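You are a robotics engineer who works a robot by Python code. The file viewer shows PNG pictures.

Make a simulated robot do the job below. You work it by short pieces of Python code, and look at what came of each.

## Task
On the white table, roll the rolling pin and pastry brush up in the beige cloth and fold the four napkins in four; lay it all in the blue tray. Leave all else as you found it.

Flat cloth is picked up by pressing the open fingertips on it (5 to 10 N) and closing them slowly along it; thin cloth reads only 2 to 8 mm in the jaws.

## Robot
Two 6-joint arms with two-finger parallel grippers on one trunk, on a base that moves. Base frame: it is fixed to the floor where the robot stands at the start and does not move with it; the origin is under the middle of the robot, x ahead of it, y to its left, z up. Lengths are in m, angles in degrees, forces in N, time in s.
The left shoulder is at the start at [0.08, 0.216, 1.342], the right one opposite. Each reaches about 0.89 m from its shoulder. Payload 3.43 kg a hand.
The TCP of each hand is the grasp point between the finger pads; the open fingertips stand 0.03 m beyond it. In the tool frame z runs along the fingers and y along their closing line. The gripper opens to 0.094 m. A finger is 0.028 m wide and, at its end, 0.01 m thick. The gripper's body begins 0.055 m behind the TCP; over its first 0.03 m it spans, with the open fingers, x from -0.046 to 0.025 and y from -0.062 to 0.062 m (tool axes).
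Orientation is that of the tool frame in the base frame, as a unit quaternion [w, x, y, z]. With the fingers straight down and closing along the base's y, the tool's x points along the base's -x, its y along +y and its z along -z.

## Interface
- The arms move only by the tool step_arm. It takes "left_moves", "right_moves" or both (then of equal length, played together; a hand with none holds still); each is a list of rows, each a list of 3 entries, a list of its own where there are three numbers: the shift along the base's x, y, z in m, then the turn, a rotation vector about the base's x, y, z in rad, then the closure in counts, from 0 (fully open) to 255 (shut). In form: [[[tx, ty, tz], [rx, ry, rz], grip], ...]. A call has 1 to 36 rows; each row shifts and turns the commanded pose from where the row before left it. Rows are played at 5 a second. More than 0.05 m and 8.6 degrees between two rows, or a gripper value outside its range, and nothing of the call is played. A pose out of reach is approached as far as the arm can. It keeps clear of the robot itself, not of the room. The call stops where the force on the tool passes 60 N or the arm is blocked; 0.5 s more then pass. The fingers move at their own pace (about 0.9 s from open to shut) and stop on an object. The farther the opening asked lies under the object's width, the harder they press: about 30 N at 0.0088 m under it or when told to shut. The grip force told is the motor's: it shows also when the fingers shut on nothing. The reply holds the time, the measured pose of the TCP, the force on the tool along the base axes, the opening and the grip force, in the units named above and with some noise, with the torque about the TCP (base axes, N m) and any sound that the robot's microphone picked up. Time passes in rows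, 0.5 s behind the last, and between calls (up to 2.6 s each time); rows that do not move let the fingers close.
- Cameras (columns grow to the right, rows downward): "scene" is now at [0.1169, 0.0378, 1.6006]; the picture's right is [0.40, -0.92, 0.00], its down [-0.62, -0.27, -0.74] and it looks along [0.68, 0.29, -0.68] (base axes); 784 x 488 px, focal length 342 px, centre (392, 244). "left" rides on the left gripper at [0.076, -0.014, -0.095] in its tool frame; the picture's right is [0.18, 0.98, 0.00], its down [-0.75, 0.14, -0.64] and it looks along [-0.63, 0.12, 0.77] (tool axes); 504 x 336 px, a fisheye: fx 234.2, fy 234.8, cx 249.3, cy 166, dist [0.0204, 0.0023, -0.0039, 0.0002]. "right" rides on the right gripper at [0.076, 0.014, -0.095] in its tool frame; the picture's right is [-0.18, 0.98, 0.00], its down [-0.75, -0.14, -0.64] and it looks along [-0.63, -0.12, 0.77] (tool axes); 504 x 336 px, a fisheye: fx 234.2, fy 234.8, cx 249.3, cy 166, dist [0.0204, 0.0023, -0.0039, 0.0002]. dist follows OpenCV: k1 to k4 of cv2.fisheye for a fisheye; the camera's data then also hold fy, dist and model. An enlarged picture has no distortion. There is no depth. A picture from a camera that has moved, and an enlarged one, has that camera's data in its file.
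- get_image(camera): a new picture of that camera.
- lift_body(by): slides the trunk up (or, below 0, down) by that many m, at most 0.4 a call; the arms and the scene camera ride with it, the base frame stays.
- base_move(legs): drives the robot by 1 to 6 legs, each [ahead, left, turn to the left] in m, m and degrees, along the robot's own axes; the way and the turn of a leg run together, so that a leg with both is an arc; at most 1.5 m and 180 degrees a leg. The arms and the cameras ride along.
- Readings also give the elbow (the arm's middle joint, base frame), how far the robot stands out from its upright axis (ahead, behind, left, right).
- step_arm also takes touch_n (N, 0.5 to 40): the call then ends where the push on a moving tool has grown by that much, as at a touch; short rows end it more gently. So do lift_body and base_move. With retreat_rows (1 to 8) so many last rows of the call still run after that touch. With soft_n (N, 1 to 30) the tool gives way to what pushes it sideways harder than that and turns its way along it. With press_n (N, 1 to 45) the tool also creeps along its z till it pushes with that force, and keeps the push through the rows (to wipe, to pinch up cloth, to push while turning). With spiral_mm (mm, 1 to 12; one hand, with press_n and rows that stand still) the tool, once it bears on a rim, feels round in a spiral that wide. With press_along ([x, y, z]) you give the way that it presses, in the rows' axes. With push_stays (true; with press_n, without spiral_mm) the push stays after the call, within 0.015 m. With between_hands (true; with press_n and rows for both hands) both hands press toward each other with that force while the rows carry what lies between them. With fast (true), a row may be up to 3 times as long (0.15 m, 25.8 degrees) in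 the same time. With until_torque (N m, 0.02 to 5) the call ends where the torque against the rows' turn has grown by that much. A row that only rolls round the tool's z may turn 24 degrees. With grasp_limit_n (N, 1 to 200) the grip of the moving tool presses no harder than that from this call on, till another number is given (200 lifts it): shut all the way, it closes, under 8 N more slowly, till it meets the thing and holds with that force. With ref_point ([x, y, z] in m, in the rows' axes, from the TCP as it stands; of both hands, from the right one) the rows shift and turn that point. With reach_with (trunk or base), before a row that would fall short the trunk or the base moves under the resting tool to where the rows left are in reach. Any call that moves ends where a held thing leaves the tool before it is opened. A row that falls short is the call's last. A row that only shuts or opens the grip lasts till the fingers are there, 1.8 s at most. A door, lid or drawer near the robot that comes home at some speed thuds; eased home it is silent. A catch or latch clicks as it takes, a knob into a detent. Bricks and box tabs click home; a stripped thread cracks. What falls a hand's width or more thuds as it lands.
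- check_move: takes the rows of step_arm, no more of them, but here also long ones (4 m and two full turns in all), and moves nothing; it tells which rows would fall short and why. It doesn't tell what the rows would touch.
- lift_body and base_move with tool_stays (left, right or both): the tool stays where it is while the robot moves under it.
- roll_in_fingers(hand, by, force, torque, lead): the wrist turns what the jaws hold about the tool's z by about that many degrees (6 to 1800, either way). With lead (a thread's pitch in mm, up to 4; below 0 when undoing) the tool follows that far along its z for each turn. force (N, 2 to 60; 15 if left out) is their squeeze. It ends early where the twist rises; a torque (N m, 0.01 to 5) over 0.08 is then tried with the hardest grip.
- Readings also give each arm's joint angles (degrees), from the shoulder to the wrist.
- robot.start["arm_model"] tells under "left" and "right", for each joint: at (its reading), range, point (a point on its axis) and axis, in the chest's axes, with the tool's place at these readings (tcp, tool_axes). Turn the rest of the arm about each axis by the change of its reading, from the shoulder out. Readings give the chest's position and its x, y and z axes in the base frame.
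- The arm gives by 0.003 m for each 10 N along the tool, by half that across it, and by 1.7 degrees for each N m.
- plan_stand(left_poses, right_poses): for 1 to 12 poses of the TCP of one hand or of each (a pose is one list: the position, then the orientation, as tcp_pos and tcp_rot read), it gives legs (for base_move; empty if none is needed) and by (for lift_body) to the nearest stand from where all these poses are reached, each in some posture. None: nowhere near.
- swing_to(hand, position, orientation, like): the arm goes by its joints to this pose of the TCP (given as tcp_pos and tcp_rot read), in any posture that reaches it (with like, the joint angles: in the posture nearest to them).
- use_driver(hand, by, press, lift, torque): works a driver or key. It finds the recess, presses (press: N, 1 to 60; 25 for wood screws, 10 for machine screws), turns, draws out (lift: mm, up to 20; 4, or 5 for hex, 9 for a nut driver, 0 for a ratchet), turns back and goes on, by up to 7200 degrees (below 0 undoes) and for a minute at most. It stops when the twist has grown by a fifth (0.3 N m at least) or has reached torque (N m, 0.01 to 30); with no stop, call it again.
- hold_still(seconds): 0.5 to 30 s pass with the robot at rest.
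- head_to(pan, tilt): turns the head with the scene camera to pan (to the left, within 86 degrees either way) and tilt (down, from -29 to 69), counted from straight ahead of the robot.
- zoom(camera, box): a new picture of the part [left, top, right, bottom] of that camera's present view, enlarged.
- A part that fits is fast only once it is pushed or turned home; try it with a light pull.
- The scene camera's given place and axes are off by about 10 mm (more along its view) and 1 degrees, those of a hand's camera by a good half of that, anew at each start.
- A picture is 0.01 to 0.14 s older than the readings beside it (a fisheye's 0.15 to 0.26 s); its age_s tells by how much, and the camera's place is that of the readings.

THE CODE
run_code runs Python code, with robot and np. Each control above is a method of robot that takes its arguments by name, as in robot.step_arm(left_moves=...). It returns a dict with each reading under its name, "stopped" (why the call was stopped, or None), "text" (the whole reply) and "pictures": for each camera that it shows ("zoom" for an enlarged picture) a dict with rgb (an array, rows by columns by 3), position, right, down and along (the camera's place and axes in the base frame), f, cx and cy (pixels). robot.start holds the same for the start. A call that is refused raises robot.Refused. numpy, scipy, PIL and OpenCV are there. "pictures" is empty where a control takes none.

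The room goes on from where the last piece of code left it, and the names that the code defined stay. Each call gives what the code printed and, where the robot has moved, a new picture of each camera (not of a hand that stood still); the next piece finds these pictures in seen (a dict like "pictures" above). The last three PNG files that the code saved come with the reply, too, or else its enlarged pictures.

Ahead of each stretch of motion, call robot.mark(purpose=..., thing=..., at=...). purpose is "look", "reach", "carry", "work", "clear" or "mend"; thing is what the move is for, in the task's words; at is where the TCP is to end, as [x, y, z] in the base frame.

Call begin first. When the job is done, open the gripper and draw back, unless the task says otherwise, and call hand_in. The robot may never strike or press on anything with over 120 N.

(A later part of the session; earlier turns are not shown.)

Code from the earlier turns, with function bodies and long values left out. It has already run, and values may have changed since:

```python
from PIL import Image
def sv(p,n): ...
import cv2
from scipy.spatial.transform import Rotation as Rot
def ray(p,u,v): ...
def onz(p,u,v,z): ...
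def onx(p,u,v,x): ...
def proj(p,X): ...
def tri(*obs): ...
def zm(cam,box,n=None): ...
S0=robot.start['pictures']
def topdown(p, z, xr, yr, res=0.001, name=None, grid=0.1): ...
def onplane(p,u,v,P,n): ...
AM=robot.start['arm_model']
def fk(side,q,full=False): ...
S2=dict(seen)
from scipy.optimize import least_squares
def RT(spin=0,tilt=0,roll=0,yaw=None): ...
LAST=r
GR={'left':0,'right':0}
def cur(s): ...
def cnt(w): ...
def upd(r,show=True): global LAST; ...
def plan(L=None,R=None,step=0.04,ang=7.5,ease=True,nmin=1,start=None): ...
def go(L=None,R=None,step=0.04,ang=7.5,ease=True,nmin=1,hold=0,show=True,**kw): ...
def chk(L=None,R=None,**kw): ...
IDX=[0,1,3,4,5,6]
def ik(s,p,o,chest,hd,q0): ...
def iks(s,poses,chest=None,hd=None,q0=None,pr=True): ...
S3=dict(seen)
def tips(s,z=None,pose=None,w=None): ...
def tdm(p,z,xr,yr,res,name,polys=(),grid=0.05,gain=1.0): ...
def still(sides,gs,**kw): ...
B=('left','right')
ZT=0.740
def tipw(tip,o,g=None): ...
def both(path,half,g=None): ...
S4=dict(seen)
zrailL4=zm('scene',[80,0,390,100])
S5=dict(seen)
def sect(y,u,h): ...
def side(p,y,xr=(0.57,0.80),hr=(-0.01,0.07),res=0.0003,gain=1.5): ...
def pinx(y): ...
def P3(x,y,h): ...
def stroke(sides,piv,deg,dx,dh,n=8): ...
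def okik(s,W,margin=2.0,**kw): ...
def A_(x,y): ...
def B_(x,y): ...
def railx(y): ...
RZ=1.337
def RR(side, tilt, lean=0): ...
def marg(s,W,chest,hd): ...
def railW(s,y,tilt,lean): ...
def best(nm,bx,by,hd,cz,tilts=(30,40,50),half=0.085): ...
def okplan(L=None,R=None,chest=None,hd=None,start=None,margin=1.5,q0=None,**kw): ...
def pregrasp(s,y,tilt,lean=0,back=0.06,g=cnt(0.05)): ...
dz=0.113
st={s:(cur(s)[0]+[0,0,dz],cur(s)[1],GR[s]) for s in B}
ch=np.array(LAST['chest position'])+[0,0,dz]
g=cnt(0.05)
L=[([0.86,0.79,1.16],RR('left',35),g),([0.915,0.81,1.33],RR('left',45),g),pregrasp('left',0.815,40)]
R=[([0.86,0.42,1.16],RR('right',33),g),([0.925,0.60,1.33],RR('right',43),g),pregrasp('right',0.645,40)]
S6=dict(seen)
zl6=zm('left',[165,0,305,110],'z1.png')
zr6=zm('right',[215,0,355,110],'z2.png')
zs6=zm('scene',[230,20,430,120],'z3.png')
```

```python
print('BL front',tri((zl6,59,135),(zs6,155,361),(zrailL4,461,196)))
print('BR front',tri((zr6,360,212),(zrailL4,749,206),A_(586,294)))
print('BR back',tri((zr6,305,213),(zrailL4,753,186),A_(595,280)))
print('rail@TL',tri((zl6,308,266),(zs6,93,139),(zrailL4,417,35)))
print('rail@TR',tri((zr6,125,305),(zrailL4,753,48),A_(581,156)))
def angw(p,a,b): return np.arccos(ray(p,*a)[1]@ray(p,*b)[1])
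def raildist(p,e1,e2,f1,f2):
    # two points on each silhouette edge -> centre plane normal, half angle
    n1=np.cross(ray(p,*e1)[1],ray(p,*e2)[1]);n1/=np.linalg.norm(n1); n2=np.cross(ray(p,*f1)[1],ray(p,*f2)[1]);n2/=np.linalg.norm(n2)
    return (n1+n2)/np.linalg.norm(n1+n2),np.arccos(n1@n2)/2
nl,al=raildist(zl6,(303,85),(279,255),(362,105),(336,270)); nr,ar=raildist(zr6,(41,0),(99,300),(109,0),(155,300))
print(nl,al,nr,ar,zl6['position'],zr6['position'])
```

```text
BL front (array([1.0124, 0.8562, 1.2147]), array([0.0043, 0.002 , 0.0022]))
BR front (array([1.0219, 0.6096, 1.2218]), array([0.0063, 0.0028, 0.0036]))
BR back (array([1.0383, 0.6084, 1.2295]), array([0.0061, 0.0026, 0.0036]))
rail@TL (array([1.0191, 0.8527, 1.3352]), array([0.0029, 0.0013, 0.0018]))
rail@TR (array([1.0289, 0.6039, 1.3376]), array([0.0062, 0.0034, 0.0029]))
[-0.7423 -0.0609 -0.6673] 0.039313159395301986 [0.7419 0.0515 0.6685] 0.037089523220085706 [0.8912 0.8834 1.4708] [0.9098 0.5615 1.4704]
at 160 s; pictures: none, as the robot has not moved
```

```python
def railpt(m,C,y,D,tilt=40):
    # point of the rail's axis at this y: in the camera's plane (normal m), D from the camera
    ax=np.array([-np.sin(np.radians(3.3)),np.cos(np.radians(3.3)),0]); ax=ax-m*(ax@m); ax/=np.linalg.norm(ax)
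    d=np.cross(m,ax); d*=np.sign(-d[2]); P=np.array(C)+D*d
    return P+ax*(y-P[1])/ax[1]
cl=railpt(-nl,zl6['position'],0.814,0.184); cr=railpt(nr,zr6['position'],0.644,0.184)
print(cl,cr,[railx(0.814),railx(0.644)])
N40=RT(0,40,yaw=3.3).apply([0,0,1])
L=[tipw(cl-0.02*N40,RR('left',40),cnt(0.042)),tipw(cl+0.008*N40,RR('left',40),cnt(0.042))]
R=[tipw(cr-0.02*N40,RR('right',40),cnt(0.042)),tipw(cr+0.008*N40,RR('right',40),cnt(0.042))]
robot.mark(purpose='reach',thing='teal napkin',at=list(L[-1][0]))
if okplan(L,R,step=0.015):
    go(L,R,step=0.015,hold=2)
    zl7=zm('left',[170,0,350,160],'z1.png'); zr7=zm('right',[160,0,340,160],'z2.png')
```

```text
[1.0192 0.814  1.3347] [1.0278 0.644  1.3331] [np.float64(1.0253827326404104), np.float64(1.035184870966456)]
   left rows 6 min margin 7.3 at row 1 [0.97  0.812 1.401] [  10.   63.   84.    6. -108.  -95.] max joint step 2
   right rows 6 min margin 23.8 at row 6 [1.014 0.643 1.35 ] [-32.  81.  32. -20. -78. -61.] max joint step 5
t 162.0 stopped: None base [0.243, 0.4665, 2.7] chest z 1.44
  left [1.0059, 0.813, 1.3509] z-axis [ 0.64  0.04 -0.77] F [-0.1, 0.6, -0.9] w 0.043 gF 0.1 q [9.1, 61.4, 0.0, 76.1, 5.5, -97.9, -95.9]
  right [1.0135, 0.6426, 1.349] z-axis [ 0.64  0.04 -0.76] F [-0.6, -1.5, 0.4] w 0.0416 gF 0.0 q [-31.7, 79.9, 0.0, 33.7, -19.8, -78.5, -61.2]
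   ["left joints allow a turn about the tool's z of: [70.0, -260.0]", "right joints allow a turn about the tool's z of: [230.0, -110.0]"]
at 162 s; pictures: scene, right, left, z1.png, z2.png
```

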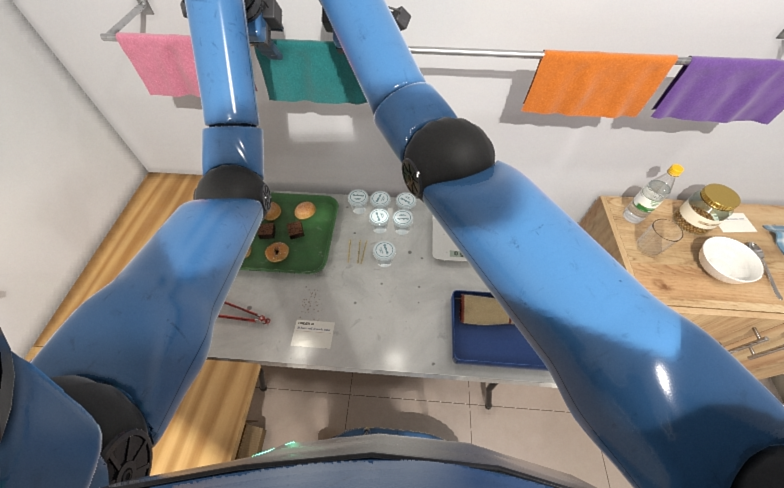

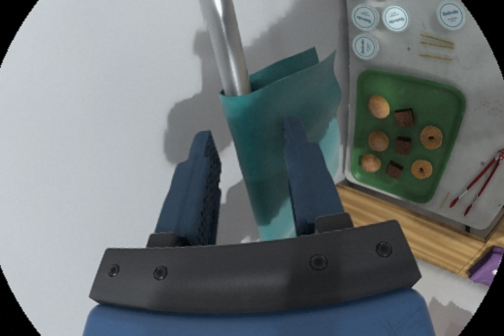

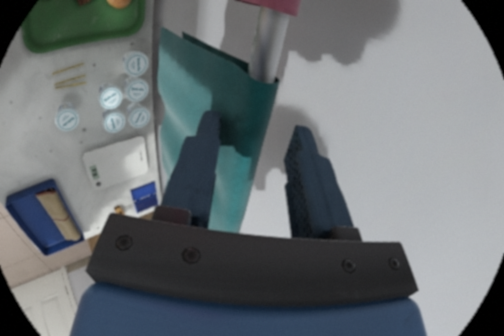

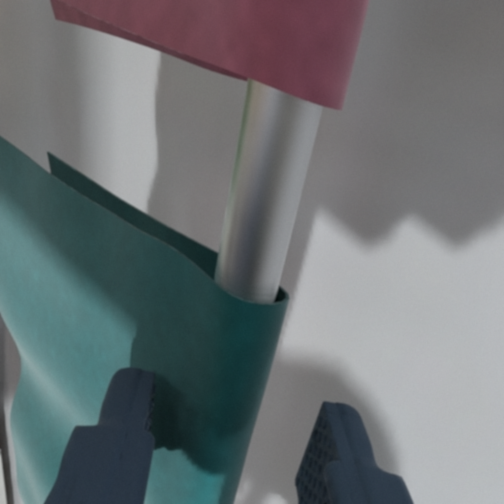

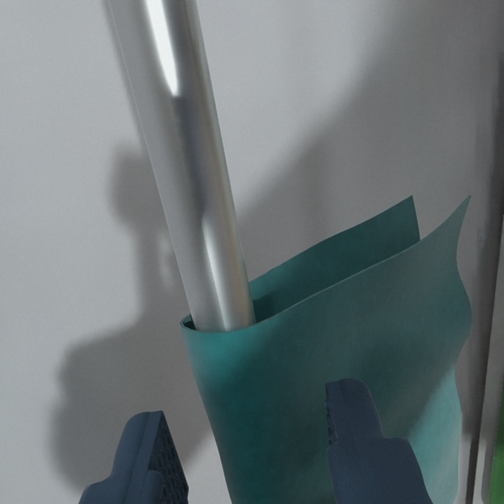

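```python
nl2,al2=raildist(zl7,(248,83),(216,275),(322,108),(277,295)); nr2,ar2=raildist(zr7,(110,0),(194,325),(197,0),(255,320))
for s,z1,z2,a1,a2,n2 in (('left',zl6,zl7,al,al2,nl2),('right',zr6,zr7,ar,ar2,nr2)):
    mv=(np.array(z2['position'])-z1['position'])@N40
    D2=mv*np.sin(a1)/(np.sin(a2)-np.sin(a1)); 
    c=railpt(n2*np.sign(n2[0]),z2['position'],cur(s)[0][1],D2); p,o=cur(s)
    print(s,'D',round(D2,4),'r',round(D2*np.sin(a2),4),c,'in tool',o.inv().apply(c-p))
    c=railpt(n2*np.sign(n2[0]),z2['position'],cur(s)[0][1],0.007/np.sin(a2)); print('   r=7mm',c,o.inv().apply(c-p))
```

```text
left D 0.135 r 0.008 [1.032  0.813  1.3219] in tool [-0.0016  0.0013  0.0389]
   r=7mm [1.0202 0.813  1.3333] [-0.0009 -0.0004  0.0227]
right D 0.1156 r 0.0068 [1.0271 0.6426 1.333 ] in tool [ 0.0008 -0.0001  0.021 ]
   r=7mm [1.0291 0.6426 1.3311] [ 0.001  -0.0004  0.0237]
at 162 s; pictures: none, as the robot has not moved
```

```python
still(B,[255,255,255],grasp_limit_n=10)
zl7=zm('left',[170,0,350,160],'z1.png'); zr7=zm('right',[160,0,340,160],'z2.png')
```

```text
t 165.2 stopped: None base [0.243, 0.4665, 2.7] chest z 1.4399
  left [1.0024, 0.8137, 1.3484] z-axis [ 0.64  0.04 -0.77] F [-9.7, -1.1, -0.2] w 0.0161 gF 8.9 q [9.1, 61.1, 0.0, 76.5, 5.5, -98.4, -95.7]
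  right [1.0124, 0.6437, 1.3495] z-axis [ 0.64  0.04 -0.77] F [2.7, -0.4, 0.8] w 0.0161 gF 8.2 q [-31.7, 80.0, 0.0, 33.5, -19.7, -78.5, -61.3]
   ["left joints allow a turn about the tool's z of: [70.0, -260.0]", "right joints allow a turn about the tool's z of: [230.0, -110.0]"]
at 165 s; pictures: scene, right, left, z1.png, z2.png
```

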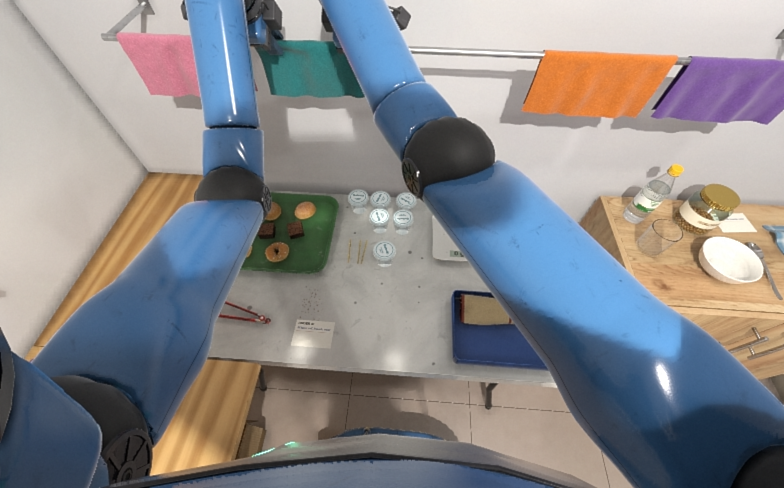

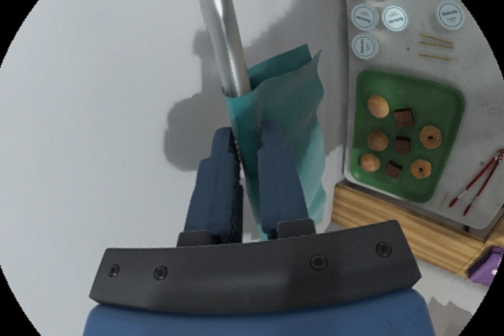

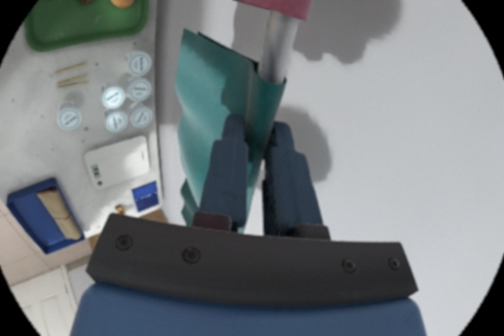

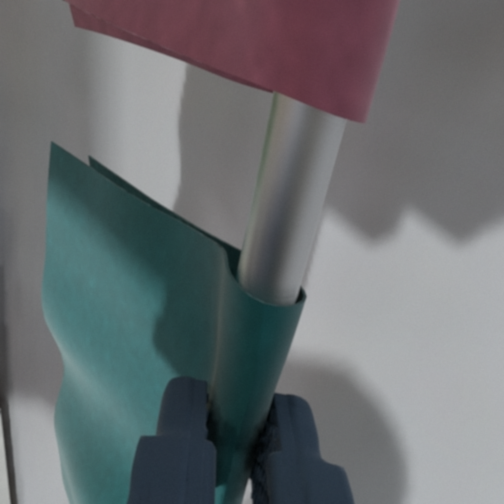

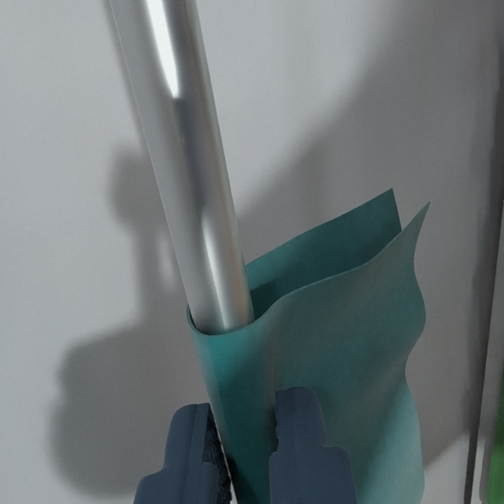

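```python
robot.mark(purpose='carry',thing='teal napkin',at=[0.99,0.813,1.37])
def rows_along(d,n,g=255,first=np.zeros(3)):
    return [[(np.array(d)/n+(first if i==0 else 0)).tolist(),[0,0,0],g] for i in range(n)]
r=robot.step_arm(left_moves=rows_along(-0.024*N40,14,first=np.array([-0.003,0,-0.002])),right_moves=rows_along(-0.024*N40,14)); upd(r)
zl7=zm('left',[170,0,350,160],'z1.png'); zr7=zm('right',[160,0,340,160],'z2.png')
```

```text
t 167.2 stopped: stopped in row 8 (left hand): the held thing left the tool; the commanded pose is now the measured one base [0.2431, 0.4665, 2.7] chest z 1.44
  left [0.9936, 0.8126, 1.36] z-axis [ 0.64  0.04 -0.77] F [-0.4, -0.2, -1.6] w 0.0 gF 0.0 q [9.3, 61.0, 0.0, 79.1, 5.6, -100.6, -95.5]
  right [1.0038, 0.6423, 1.3599] z-axis [ 0.64  0.04 -0.77] F [0.4, -2.0, -0.3] w 0.0053 gF 1.0 q [-32.1, 78.6, 0.0, 38.5, -19.7, -82.0, -62.2]
   ["left joints allow a turn about the tool's z of: [70.0, -260.0]", "right joints allow a turn about the tool's z of: [230.0, -110.0]", 'stopped in row 8 (left hand): the held thing left the tool; the commanded pose is now the measured one']
at 169 s; pictures: scene, right, left, z1.png, z2.png
```

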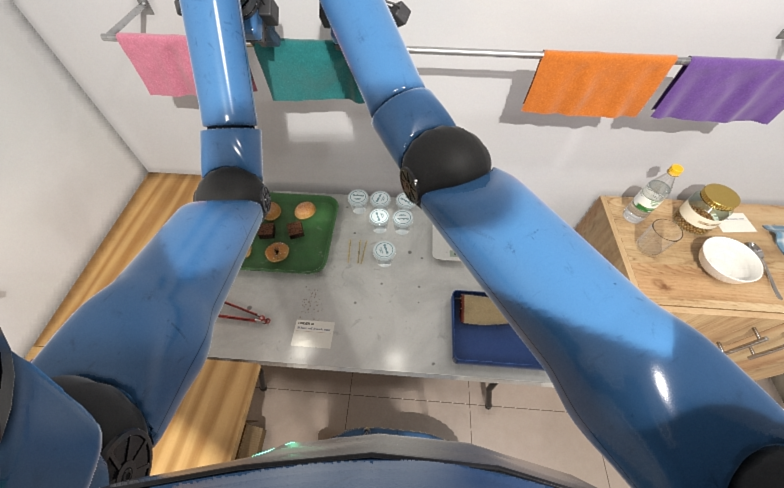

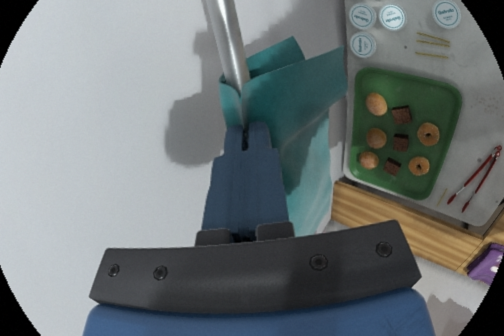

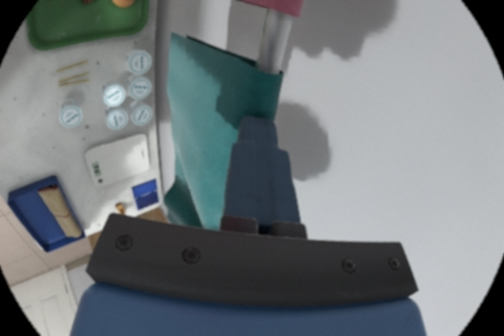

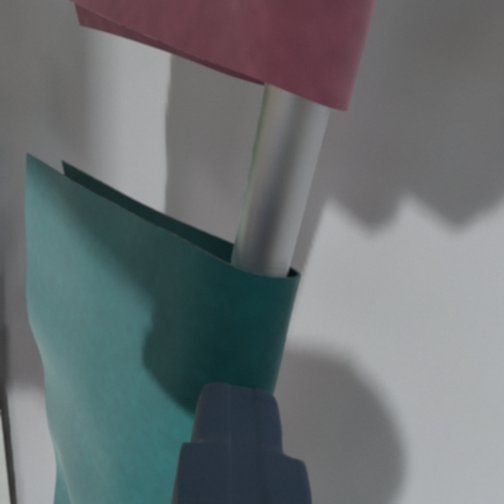

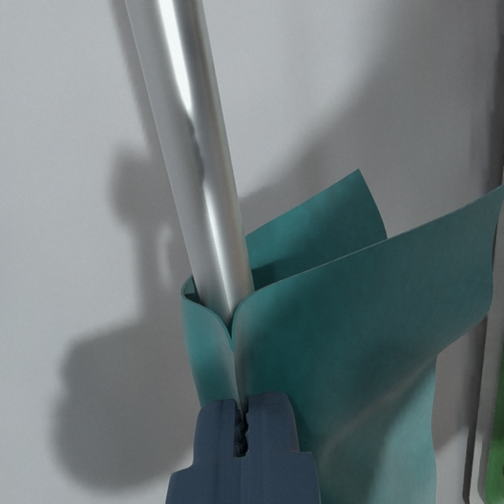

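```python
still(['right'],[255,255],grasp_limit_n=200)
robot.mark(purpose='mend',thing='teal napkin',at=[1.003,0.8137,1.347])
pl,ol=cur('left'); tgt=np.array([1.0022,0.8137,1.3483])+0.002*N40
still(['left'],[cnt(0.036)],grasp_limit_n=200)
go(L=[(tgt,RR('left',40))],step=0.006,show=False)
still(['left'],[255,255,255],grasp_limit_n=15)
zl7=zm('left',[170,0,350,160],'z1.png'); zr7=zm('right',[160,0,340,160],'z2.png')
```

```text
t 169.4 stopped: None base [0.243, 0.4665, 2.7] chest z 1.4399
  left [0.9938, 0.813, 1.3595] z-axis [ 0.64  0.04 -0.77] F [-0.6, -0.5, -2.0] w 0.0 gF 14.7 q [9.3, 61.0, 0.0, 79.2, 5.7, -100.6, -95.5]
  right [1.0044, 0.6422, 1.3602] z-axis [ 0.64  0.04 -0.77] F [-1.9, -1.9, -0.2] w 0.0018 gF 30.1 q [-32.0, 78.5, 0.0, 38.9, -19.6, -82.1, -62.3]
   ["right joints allow a turn about the tool's z of: [230.0, -110.0]"]
t 170.6 stopped: None base [0.243, 0.4665, 2.7] chest z 1.44
  left [0.9941, 0.8128, 1.3593] z-axis [ 0.64  0.04 -0.77] F [-1.1, -0.5, -1.2] w 0.036 gF 0.1 q [9.3, 61.0, 0.0, 79.1, 5.7, -100.6, -95.5]
  right [1.0045, 0.6421, 1.3602] z-axis [ 0.64  0.04 -0.77] F [-2.1, -1.8, -0.2] w 0.0018 gF 30.2 q [-32.0, 78.5, 0.0, 38.9, -19.6, -82.1, -62.3]
   ["left joints allow a turn about the tool's z of: [70.0, -260.0]"]
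t 174.1 stopped: None base [0.243, 0.4665, 2.7] chest z 1.44
  left [1.0033, 0.8136, 1.3471] z-axis [ 0.64  0.04 -0.77] F [-1.1, -0.5, 0.5] w 0.0161 gF 14.1 q [9.2, 60.7, 0.0, 76.9, 5.6, -97.9, -95.7]
  right [1.0045, 0.642, 1.3602] z-axis [ 0.64  0.04 -0.77] F [-2.0, -1.7, -0.2] w 0.0018 gF 30.3 q [-32.0, 78.5, 0.0, 38.9, -19.6, -82.1, -62.3]
   ["left joints allow a turn about the tool's z of: [70.0, -260.0]"]
at 174 s; pictures: scene, left, z1.png, z2.png
```

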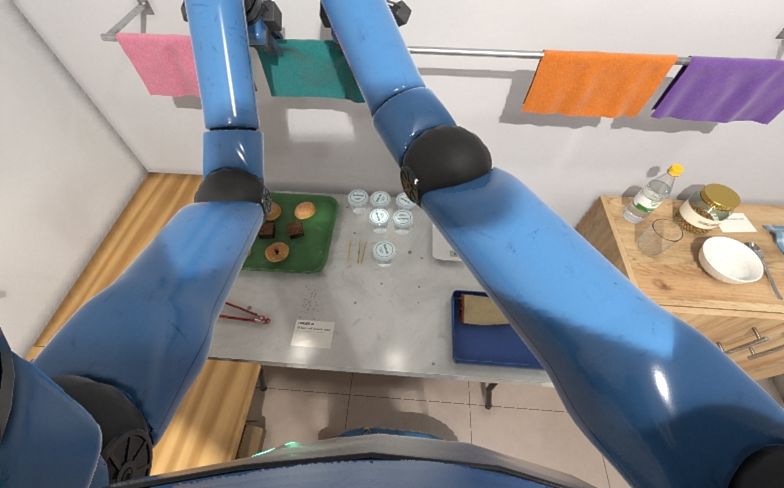

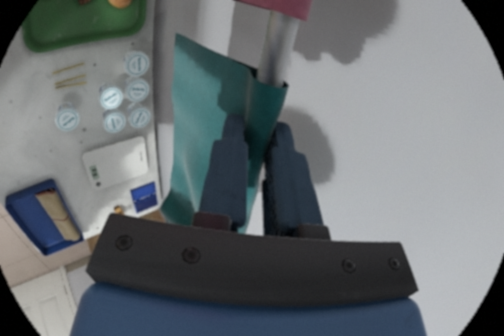

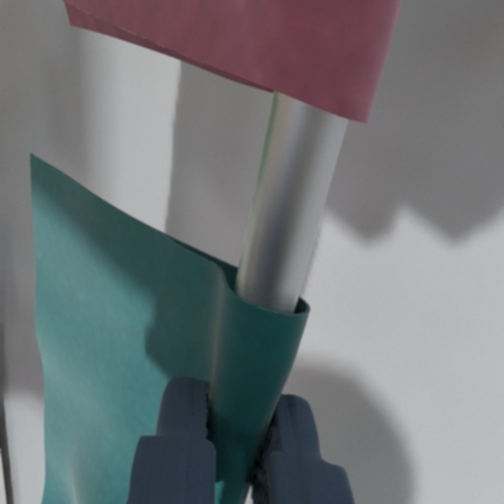

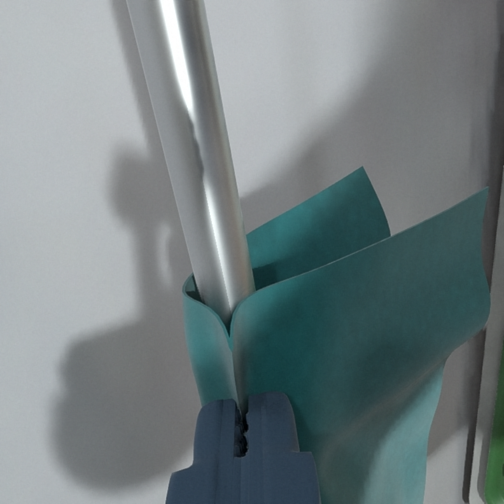

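```python
def slide_off(sides,n_,first=0.008,stp=0.0015,maxd=0.02,**kw):
    done={s:0.0 for s in sides}; act=list(sides); d=first
    while act:
        nr_=max(2,int(round(d/0.0015)))
        r=robot.step_arm(**{s+'_moves':rows_along(-d*n_,nr_) for s in act},**kw); upd(r,False)
        for s in act: done[s]+=d
        print([(s,round(done[s],4),r[s+'_gripper_width'],r[s+'_grasp_force'],round(float(np.array(r[s+'_ft_force'])@n_),1),r[s+'_tcp_pos']) for s in act],r['stopped'])
        act=[s for s in act if r[s+'_gripper_width']>0.006 and done[s]<maxd]; d=stp
slide_off(['left'],N40,grasp_limit_n=25)
zl7=zm('left',[170,0,350,160],'z1.png')
```

```text
[('left', 0.008, 0.0157, 28.4, 9.8, [1.0023, 0.8136, 1.3483])] None
[('left', 0.0095, 0.0157, 28.4, 10.0, [1.0016, 0.8135, 1.3491])] None
[('left', 0.011, 0.0157, 28.4, 10.3, [1.0006, 0.8134, 1.3504])] None
[('left', 0.0125, 0.0157, 28.0, 9.4, [0.9992, 0.8133, 1.352])] None
[('left', 0.014, 0.0021, 29.8, -6.4, [0.9936, 0.8127, 1.3624])] None
at 179 s; pictures: scene, left, z1.png
```

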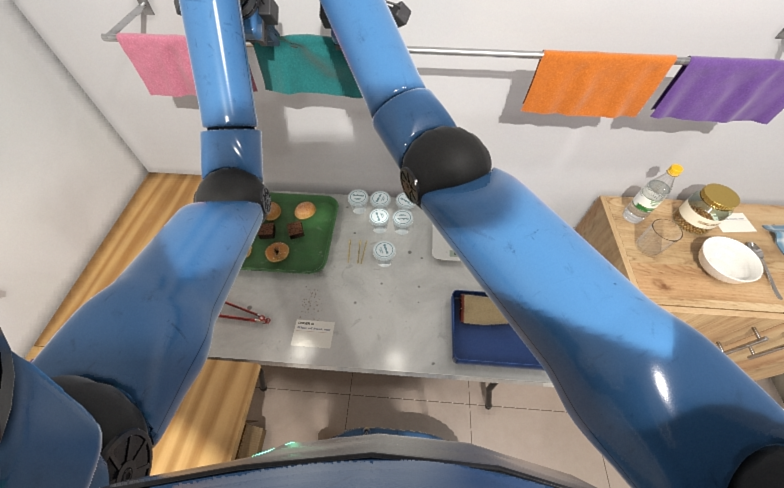

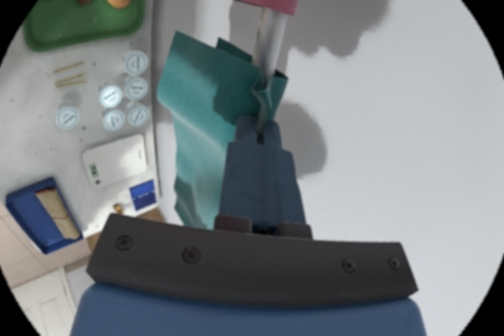

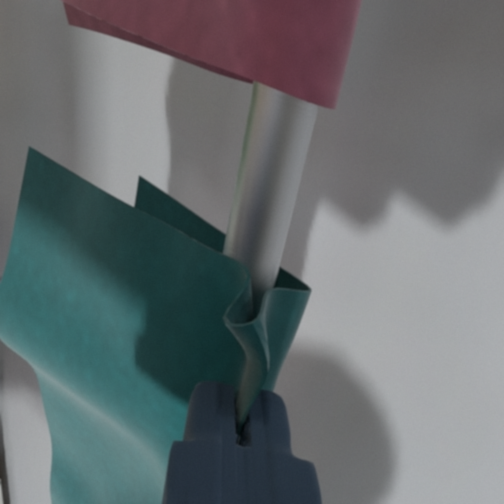

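```python
def pair(path,half=0.085,g=None,yaw=3.3,lean=(0,0)):
    L=[];R=[]; ey=np.array([-np.sin(np.radians(yaw)),np.cos(np.radians(yaw)),0])
    for w in path:
        x,y,z,t=w[:4]; ln=w[4] if len(w)>4 else (0,0)
        c=np.array([x,y,z]); L.append(tipw(c+half*ey,RR('left',t,ln[0]),g)); R.append(tipw(c-half*ey,RR('right',t,ln[1]),g))
    return L,R
path=[(0.988,0.727,1.378,44),(0.915,0.715,1.372,56),(0.875,0.68,1.26,54),(0.825,0.60,1.06,42),(0.785,0.542,0.90,32)]
L,R=pair(path); print(okplan(L,R,step=0.04))
```

```text
left rows 17 min margin 7.7 at row 3 [0.91  0.804 1.395] [  11.   51.  108.    9. -107.  -94.] max joint step 15
   right rows 17 min margin 19.6 at row 5 [0.875 0.616 1.355] [-40.  50.  94. -32. -95. -68.] max joint step 19
True
at 179 s; pictures: none, as the robot has not moved
```

```python
robot.mark(purpose='carry',thing='teal napkin',at=list(L[-1][0]))
go(L,R,step=0.035)
zl=zm('left',[100,0,420,240],'z2.png'); zr=zm('right',[120,0,440,240],'z3.png'); zs=zm('scene',[310,220,470,340],'z1.png')
```

```text
t 184.2 stopped: None base [0.243, 0.4665, 2.7] chest z 1.44
  left [0.7651, 0.6262, 0.921] z-axis [ 0.51  0.03 -0.86] F [-0.3, 0.4, -0.3] w 0.0021 gF 29.5 q [-13.3, 0.2, 0.0, 100.0, -7.3, -70.1, -75.9]
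  right [0.7747, 0.4564, 0.9249] z-axis [ 0.53  0.03 -0.85] F [-0.1, -1.2, 0.9] w 0.0018 gF 30.2 q [-27.3, 5.2, 0.0, 94.4, -14.7, -71.2, -61.9]
   ["left joints allow a turn about the tool's z of: [90.0, -240.0]", "right joints allow a turn about the tool's z of: [230.0, -110.0]"]
at 185 s; pictures: scene, right, left, z2.png, z3.png, z1.png
```

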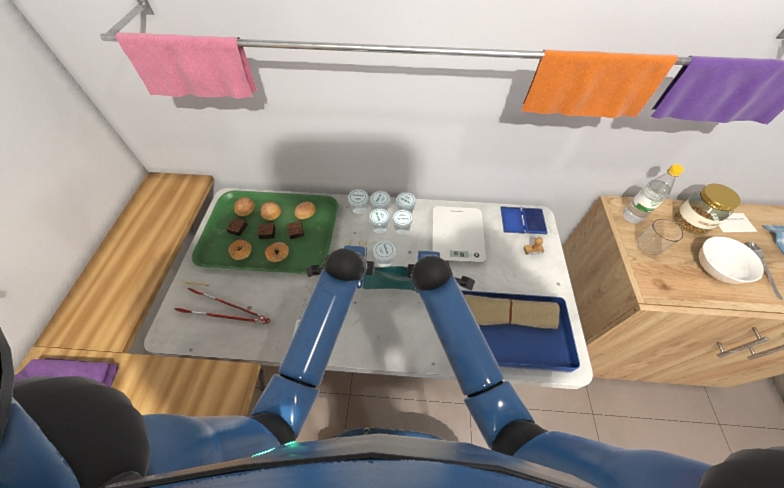

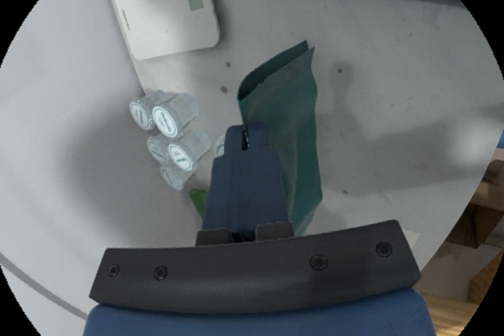

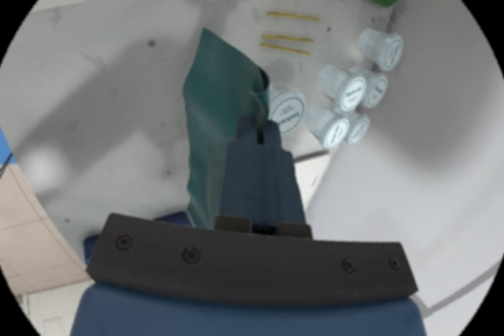

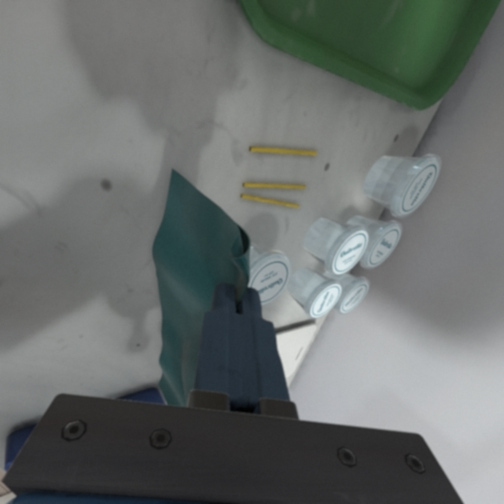

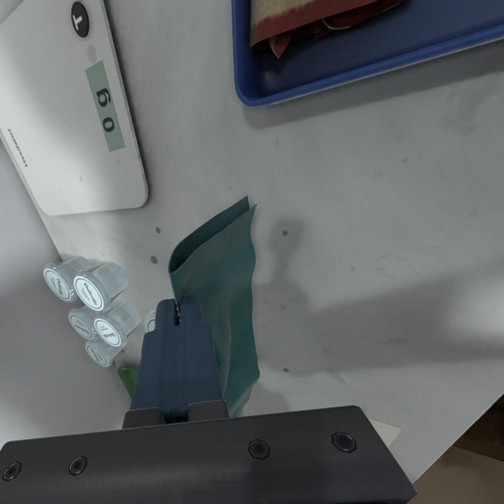

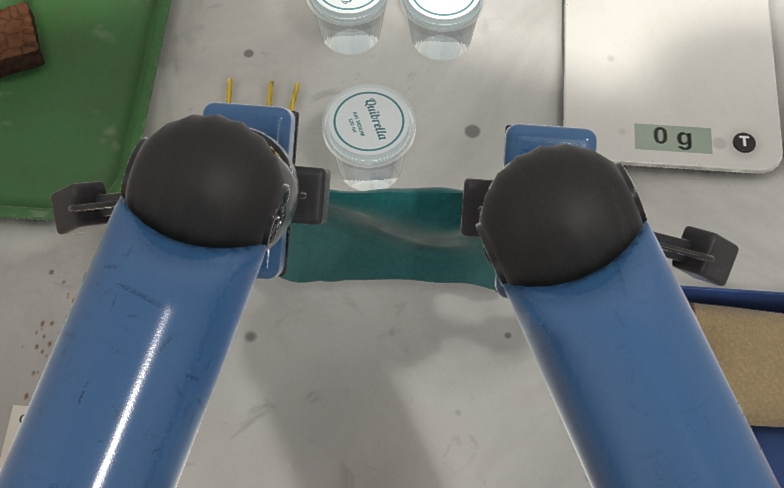

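```python
path=[(0.778,0.54,ZT+0.122,32),(0.738,0.538,ZT+0.083,34),(0.693,0.5355,ZT+0.04,37),(0.662,0.534,ZT+0.0135,40)]
L,R=pair(path)
robot.mark(purpose='work',thing='teal napkin: lay it on the table folded in half',at=list(L[-1][0]))
if okplan(L,R,step=0.02):
    go(L,R,step=0.02,show=False)
    robot.mark(purpose='clear',thing='teal napkin',at=[0.62,0.62,0.82])
    still(B,[cnt(0.012)],grasp_limit_n=200)
    L,R=pair([(0.645,0.533,ZT+0.02,40),(0.632,0.532,ZT+0.055,32)],g=cnt(0.016))
    go(L,R,step=0.015)
    zl=zm('left',[100,0,420,240],'z2.png'); zr=zm('right',[120,0,440,240],'z3.png'); zs=zm('scene',[310,260,470,380],'z1.png')
```

```text
left rows 12 min margin 46.8 at row 1 [0.764 0.626 0.912] [-13.  -0.  99.  -8. -68. -75.] max joint step 5
   right rows 12 min margin 45.6 at row 1 [0.774 0.456 0.915] [-27.   5.  93. -15. -69. -62.] max joint step 6
t 188.6 stopped: None base [0.243, 0.4665, 2.7] chest z 1.4399
  left [0.6384, 0.6176, 0.7766] z-axis [ 0.64  0.03 -0.76] F [0.1, -0.1, -2.0] w 0.0119 gF 0.1 q [-23.7, -17.1, 0.0, 86.0, -27.4, -34.3, -47.8]
  right [0.6481, 0.4482, 0.7769] z-axis [ 0.64  0.04 -0.76] F [0.6, -0.7, 2.2] w 0.0119 gF 0.0 q [-42.1, -9.6, 0.0, 79.7, -37.6, -44.5, -26.9]
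   ["left joints allow a turn about the tool's z of: [120.0, -220.0]", "right joints allow a turn about the tool's z of: [200.0, -140.0]"]
t 190.0 stopped: None base [0.243, 0.4665, 2.7] chest z 1.4399
  left [0.6107, 0.6161, 0.8204] z-axis [ 0.53  0.03 -0.85] F [-0.4, 0.3, -2.8] w 0.0161 gF 0.0 q [-24.2, -21.4, 0.0, 100.8, -16.4, -50.9, -58.3]
  right [0.6201, 0.4466, 0.8208] z-axis [ 0.53  0.03 -0.85] F [0.9, -1.6, 1.1] w 0.0157 gF 0.1 q [-42.6, -13.6, 0.0, 95.0, -24.3, -59.0, -39.7]
   ["left joints allow a turn about the tool's z of: [110.0, -230.0]", "right joints allow a turn about the tool's z of: [210.0, -130.0]"]
at 190 s; pictures: scene, right, left, z2.png, z3.png, z1.png
```

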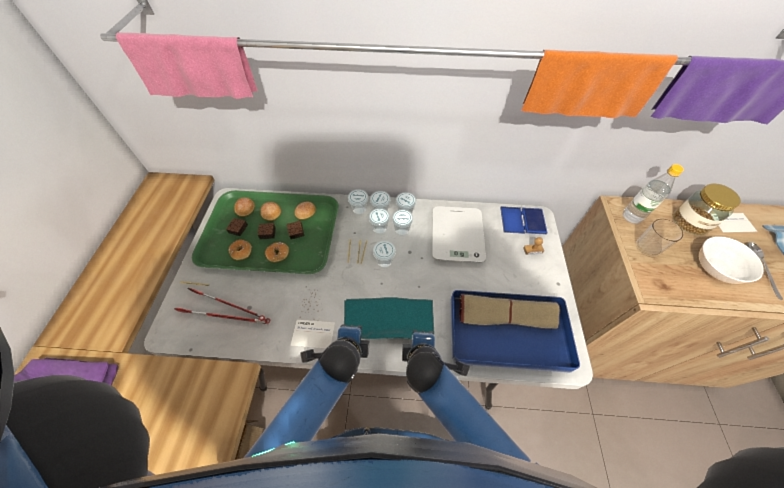

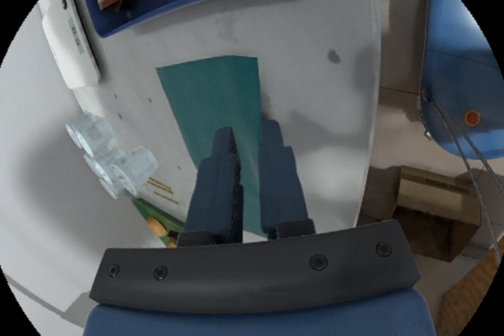

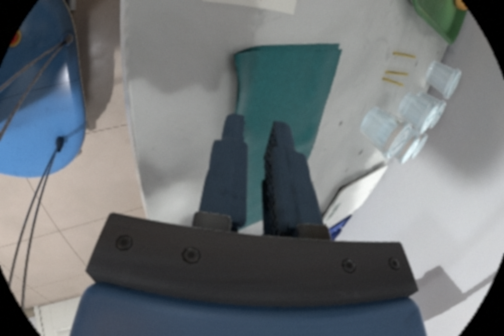

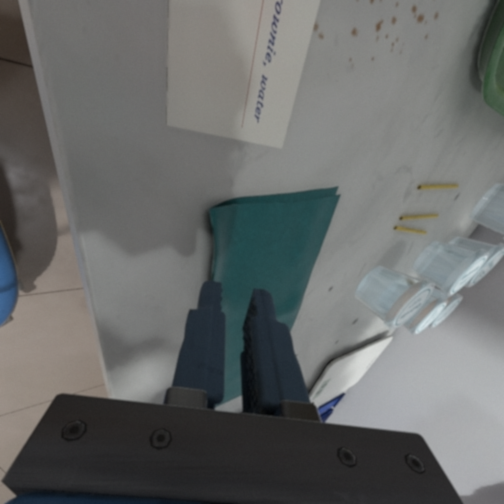

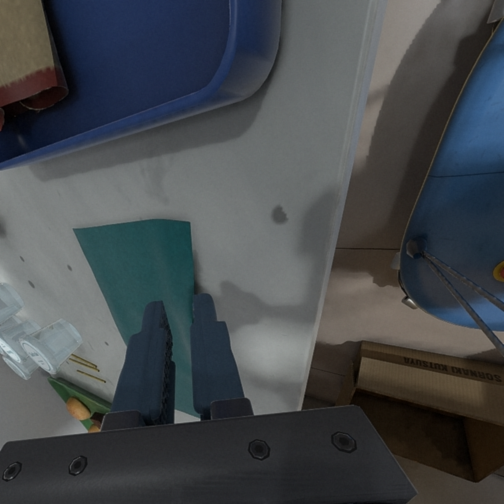

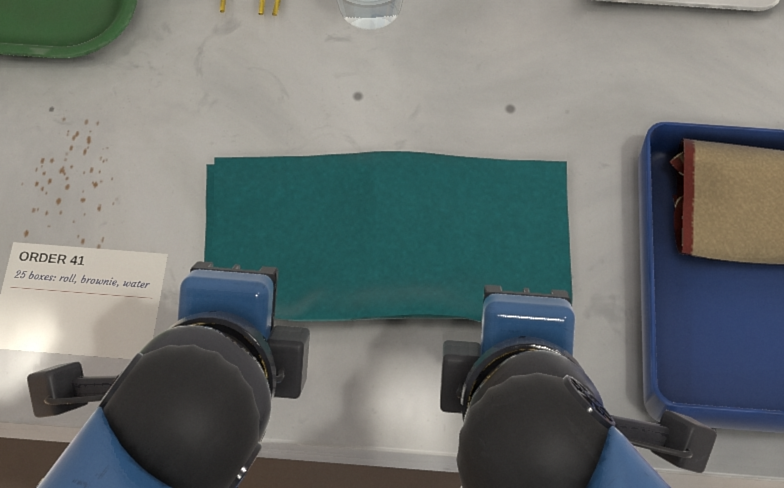

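```python
def corners(p,uvs,z=0.742): return np.array([onz(p,*uv,z)[:2] for uv in uvs])
print('scene',corners(zs,[(207,165),(215,157),(567,162),(572,289),(390,320)]))
print('left',corners(zl,[(340,195),(337,187),(208,209)])); print('right',corners(zr,[(73,229),(191,221)]))
g=cnt(0.034)
L=[tipw(P3(0.67,0.635,0.085),RT(-45,15),g),tipw(P3(0.712,0.643,0.095),RT(0,0,-2.5),g)]
R=[tipw(P3(0.64,0.37,0.13),RT(50,22),g),tipw(P3(0.68,0.28,0.17),RT(0,12),g)]
robot.mark(purpose='reach',thing='teal napkin: its left end',at=[0.712,0.643,0.772])
if okplan(L,R):
    go(L,R,show=False); upd(robot.lift_body(by=-0.06))
    zl=zm('left',[100,0,420,240],'z2.png'); zs=zm('scene',[310,260,470,380],'z3.png')
    tdm(zl,0.742,(0.62,0.82),(0.50,0.72),0.0003,'z1.png',tips('left'),gain=1.4,grid=0.02)
```

```text
scene [[0.755  0.6785]
 [0.762  0.6741]
 [0.7938 0.418 ]
 [0.6986 0.4077]
 [0.6595 0.5296]]
left [[0.7631 0.6746]
 [0.7544 0.6796]
 [0.6356 0.6517]]
right [[0.7907 0.4269]
 [0.6562 0.4151]]
   left rows 15 min margin 21.5 at row 15 [0.712 0.644 0.865] [ -7.   8.  86.   2. -93.   8.] max joint step 5
   right rows 15 min margin 18.8 at row 15 [0.674 0.28  0.939] [ -2.  -8. 116.  -0. -96.   1.] max joint step 4
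t 194.8 stopped: None base [0.243, 0.4665, 2.7] chest z 1.3795
  left [0.7123, 0.6438, 0.8049] z-axis [-0.   -0.04 -1.  ] F [-0.6, 0.4, 0.1] w 0.0329 gF 0.1 q [-7.6, 7.8, 0.0, 86.0, 2.4, -93.9, 7.7]
  right [0.6753, 0.2788, 0.88] z-axis [ 0.21  0.01 -0.98] F [0.0, -2.2, -0.1] w 0.0339 gF 0.0 q [-1.1, -7.5, 0.0, 115.9, 0.0, -96.3, 0.9]
at 195 s; pictures: scene, right, left, z2.png, z3.png, z1.png
```

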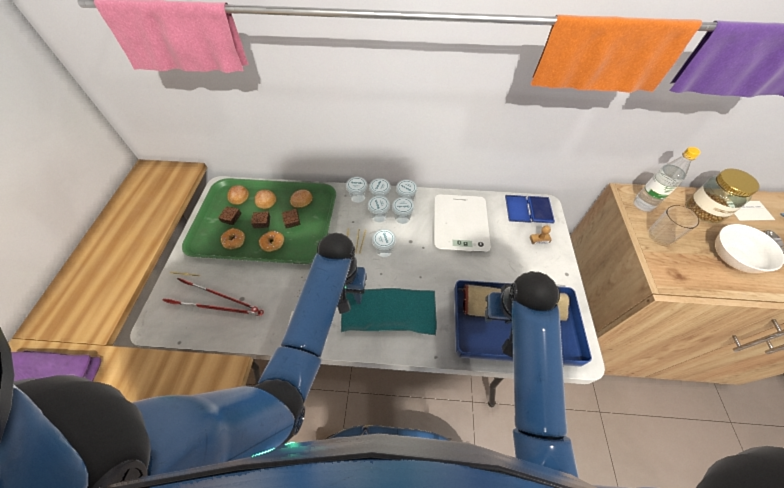

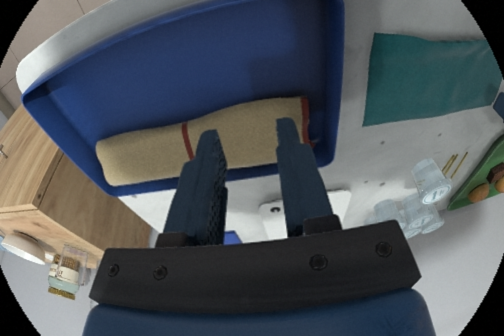

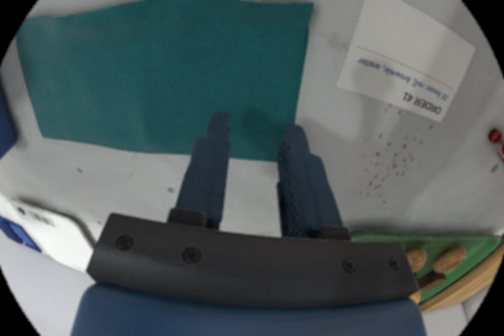

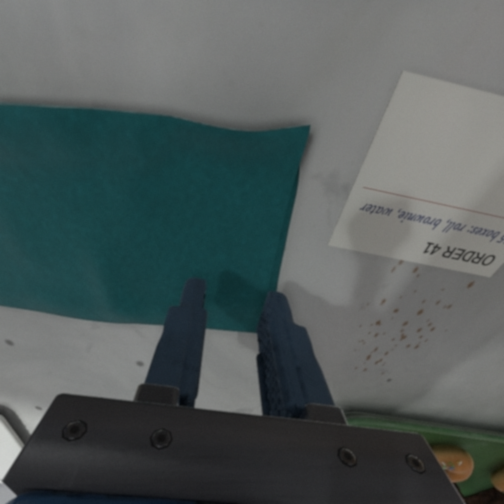

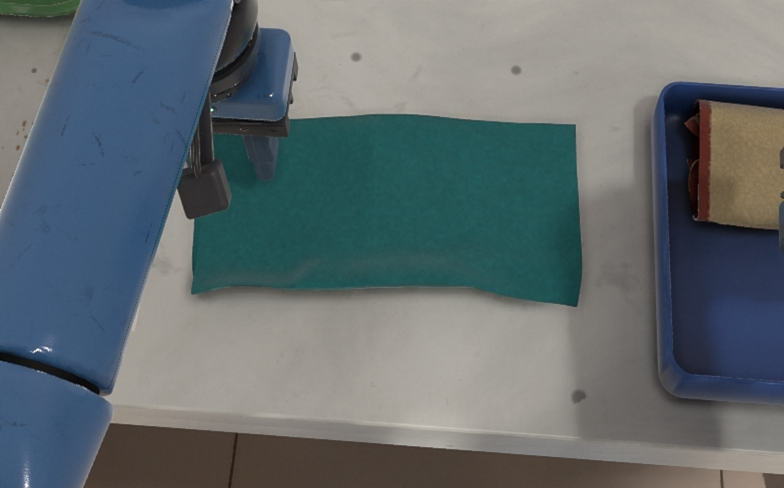

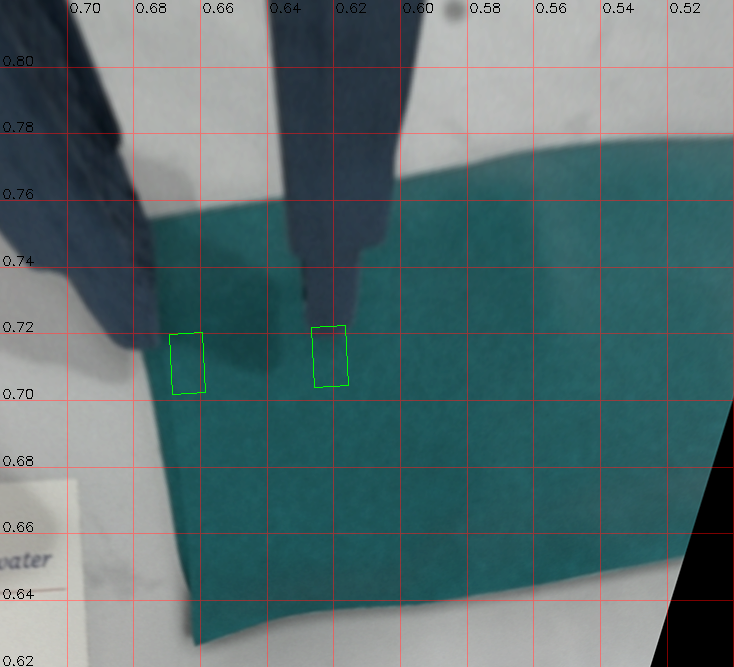

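```python
from scipy import ndimage as ndi
DOT=np.array([[0.823,0.580],[0.828,0.463],[0.603,0.405],[0.890,0.043],[0.950,0.513],[0.933,0.470],[0.69,0.955],[1.0,0.70]])
PICS=[(c,S[c]) for S in (S0,S2,S3,S4,S5,S6,dict(seen)) for c in ('left','right','scene') if c in S]+[('left',zl),('right',zr),('scene',zs)]
def finddots(p):
    g=cv2.cvtColor(np.ascontiguousarray(p['rgb']),cv2.COLOR_RGB2GRAY).astype(np.float32); out=[]
    for k,d in enumerate(DOT):
        X=np.r_[d,ZT]
        if (X-p['position'])@p['along']<0.03 or np.linalg.norm(X-p['position'])>(1.3 if p.get('model')!='fisheye' else 0.5): continue
        res=0.0005; a=np.arange(-0.024,0.024,res); XX,YY=np.meshgrid(a+d[0],a+d[1],indexing='ij')
        uv=proj(p,np.stack([XX.ravel(),YY.ravel(),np.full(XX.size,ZT)],1)).reshape(XX.shape+(2,)).astype(np.float32)
        if uv.min()<2 or uv[...,0].max()>g.shape[1]-2 or uv[...,1].max()>g.shape[0]-2: continue
        im=cv2.remap(g,uv[...,0]-0.5,uv[...,1]-0.5,cv2.INTER_LINEAR); rgb=cv2.remap(np.ascontiguousarray(p['rgb']),uv[...,0]-0.5,uv[...,1]-0.5,cv2.INTER_LINEAR).astype(float)
        dog=ndi.gaussian_filter(im,14)-ndi.gaussian_filter(im,4); c=dog[20:-20,20:-20]; i,j=np.unravel_index(c.argmax(),c.shape); i+=20;j+=20
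        ring=[im[int(i+17*np.cos(t)),int(j+17*np.sin(t))] for t in np.linspace(0,6.28,16)]
        sat=np.ptp(rgb[i-17:i+17,j-17:j+17],axis=2).max()
        if c.max()>5 and np.ptp(ring)<0.6*(np.mean(ring)-im[i,j]) and sat<30:
            w=np.clip(dog[i-8:i+9,j-8:j+9]-0.5*c.max(),0,None); ci,cj=ndi.center_of_mass(w)
            out.append((k,np.array([a[0]+d[0]+(i-8+ci)*res,a[0]+d[1]+(j-8+cj)*res,ZT])))
    return out
OBS=[]
for c,p in PICS:
    for k,X in finddots(p): OBS.append((c,p,k,proj(p,X)[0],X))
for c in ('left','right','scene'): print(c,[(k,(1000*(X[:2]-DOT[k])).round(1).tolist()) for cc,p,k,uv,X in OBS if cc==c])
```

```text
left [(2, [-1.5, 3.8]), (0, [-5.3, 4.7]), (7, [6.0, -1.0]), (0, [4.1, -0.2]), (7, [1.6, -2.6]), (1, [-4.2, 5.5])]
right [(0, [2.9, -1.0]), (1, [3.4, 0.3]), (4, [3.3, -7.8]), (7, [4.7, 0.4]), (1, [-2.1, 6.9]), (4, [-0.5, -0.2]), (5, [-1.7, 0.5]), (0, [-1.5, 7.2]), (1, [-1.5, 8.3]), (0, [7.3, 6.7]), (1, [7.8, 5.9]), (4, [11.3, -0.0]), (0, [2.1, 13.5]), (1, [2.5, 10.5]), (2, [-3.7, 6.1]), (4, [3.2, 4.2]), (5, [2.8, 4.5])]
scene [(0, [5.7, 2.5]), (1, [6.1, 4.3]), (2, [6.7, 2.7]), (3, [12.6, 0.0]), (4, [5.2, -3.3]), (5, [4.7, -0.9]), (0, [4.2, -2.2]), (1, [4.4, -0.2]), (2, [5.7, -1.9]), (3, [10.9, -2.8]), (7, [3.7, -2.4]), (0, [4.5, -2.1]), (2, [5.7, -1.6]), (3, [10.9, -2.6]), (0, [4.1, -2.0]), (1, [4.4, -0.1]), (3, [10.7, -2.6]), (4, [2.5, -8.1]), (5, [2.8, -6.2]), (7, [3.4, -2.5]), (2, [5.6, -1.6]), (4, [2.4, -8.1]), (5, [2.6, -6.2]), (7, [3.4, -2.4]), (0, [3.8, -2.0]), (1, [4.1, 0.1]), (2, [5.6, -1.3]), (4, [2.8, -8.1]), (5, [2.7, -6.1]), (7, [3.9, -2.1]), (0, [4.1, -2.0]), (1, [4.5, -0.0]), (3, [10.7, -2.6]), (4, [3.1, -8.2]), (5, [2.7, -6.0]), (7, [4.0, -2.1]), (0, [4.0, -2.2]), (1, [4.3, -0.1])]
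at 195 s; pictures: none, as the robot has not moved
```

```python
def corr(p,x):
    q=dict(p); M=np.array([p['right'],p['down'],p['along']],float).T
    M2=M@Rot.from_rotvec(x[3:]).as_matrix(); q['position']=np.array(p['position'])+M@x[:3]
    q['right'],q['down'],q['along']=M2.T; return q
CI={'left':0,'right':1,'scene':2}
GAP={'left':[(259.7,124),(260.5,226)],'right':[(245.0,131),(244.3,232)]}
TP={s:(dict(seen[s]),cur(s)) for s in B}
def resid(v,full=False):
    X=v[:18].reshape(3,6); D=v[18:].reshape(-1,2); r_=[]
    for c,p,k,uv,_ in OBS:
        q=corr(p,X[CI[c]]); P=np.r_[D[k],ZT]; e=(proj(q,P)[0]-uv)/p['f']
        dist=np.linalg.norm(P-p['position']); r_.append(e/np.hypot(0.002,0.0012/dist))
    for s in B:
        p,(tp,to)=TP[s]; q=corr(p,X[CI[s]]); rr=[]
        for (u,v_) in GAP[s]:
            o,d=ray(q,u,v_); o=to.inv().apply(o-tp); d=to.inv().apply(d); rr.append((o+d*(0.012-o[0])/d[0])[1]/0.0005)
        r_.append(rr)
    pr=np.r_[(X[:2]/np.array([.004,.004,.005,.009,.009,.009])).ravel(),X[2]/np.array([.008,.008,.012,.015,.015,.015]),((D-DOT)/0.02).ravel()]
    return (np.array(r_),X,D) if full else np.r_[np.array(r_).ravel(),pr]
sol=least_squares(resid,np.r_[np.zeros(18),DOT.ravel()],loss='soft_l1',x_scale=0.005)
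rr,CAL,D2=resid(sol.x,True)
print((CAL*[1000,1000,1000,57.3,57.3,57.3]).round(2)); print(D2); print(rr[-2:], np.sqrt((rr**2).mean()))
for c in CI: print(c,[(k,(1000*(onz(corr(p,CAL[CI[c]]),*uv,ZT)[:2]-D2[k])).round(1).tolist()) for cc,p,k,uv,X in OBS if cc==c][:17])
```

```text
[[-0.8  -1.72  2.19 -0.11 -0.72 -0.12]
 [ 0.34 -5.18  0.56  0.51 -0.03 -0.02]
 [-2.76  3.05 -1.43 -0.25  0.06  0.09]]
[[0.8182 0.5784]
 [0.8236 0.4639]
 [0.6003 0.4049]
 [0.8908 0.0423]
 [0.943  0.5055]
 [0.9259 0.4645]
 [0.69   0.955 ]
 [0.9938 0.6972]]
[[ 1.528  -1.1854]
 [-0.9012  0.4127]] 0.3026361772096637
left [(2, [0.8, -0.6]), (0, [-0.2, -0.3]), (7, [0.8, 0.2]), (0, [-0.2, 0.5]), (7, [-0.5, -0.1]), (1, [-0.0, 1.1])]
right [(0, [0.4, -0.3]), (1, [0.3, 0.1]), (4, [0.3, -0.4]), (7, [-0.4, -0.8]), (1, [-0.5, -0.7]), (4, [-0.2, -0.7]), (5, [-0.3, -0.7]), (0, [0.1, -1.8]), (1, [-0.0, -1.1]), (0, [0.1, 0.4]), (1, [-0.0, 0.5]), (4, [0.4, 0.6]), (0, [-0.1, 1.3]), (1, [0.7, 0.6]), (2, [-0.4, 0.3]), (4, [-0.4, 0.6]), (5, [0.4, 0.5])]
scene [(0, [-0.4, -0.2]), (1, [-0.5, -0.2]), (2, [0.2, 0.4]), (3, [-0.1, -0.5]), (4, [-0.0, -0.0]), (5, [-0.2, 0.7]), (0, [0.2, -0.0]), (1, [-0.1, -0.2]), (2, [0.3, -0.3]), (3, [0.1, 0.0]), (7, [0.1, 0.1]), (0, [0.4, 0.1]), (2, [0.2, -0.0]), (3, [-0.0, 0.2]), (0, [0.1, 0.1]), (1, [-0.2, -0.1]), (3, [-0.0, 0.2])]
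at 195 s; pictures: none, as the robot has not moved
```

```python
def zm(cam,box,n=None):
    p=robot.zoom(camera=cam,box=box)['pictures']['zoom']
    if n: sv(p,n)
    return corr(p,CAL[CI[cam]])
def cam(c): return corr(robot.get_image(camera=c)['pictures'][c],CAL[CI[c]])
zl=zm('left',[100,0,420,240]); zs=zm('scene',[310,260,470,380]); zr=zm('right',[330,0,504,174])
a=tdm(zl,0.742,(0.60,0.82),(0.50,0.72),0.0004,'z1.png',tips('left'),gain=1.4,grid=0.02)
b=tdm(zs,0.742,(0.60,0.82),(0.38,0.72),0.0004,'z1.png',tips('left'),gain=1.4,grid=0.02)
Image.fromarray(np.hstack([a,b])).save('z1.png')
```

```text
at 195 s; pictures: z1.png
```

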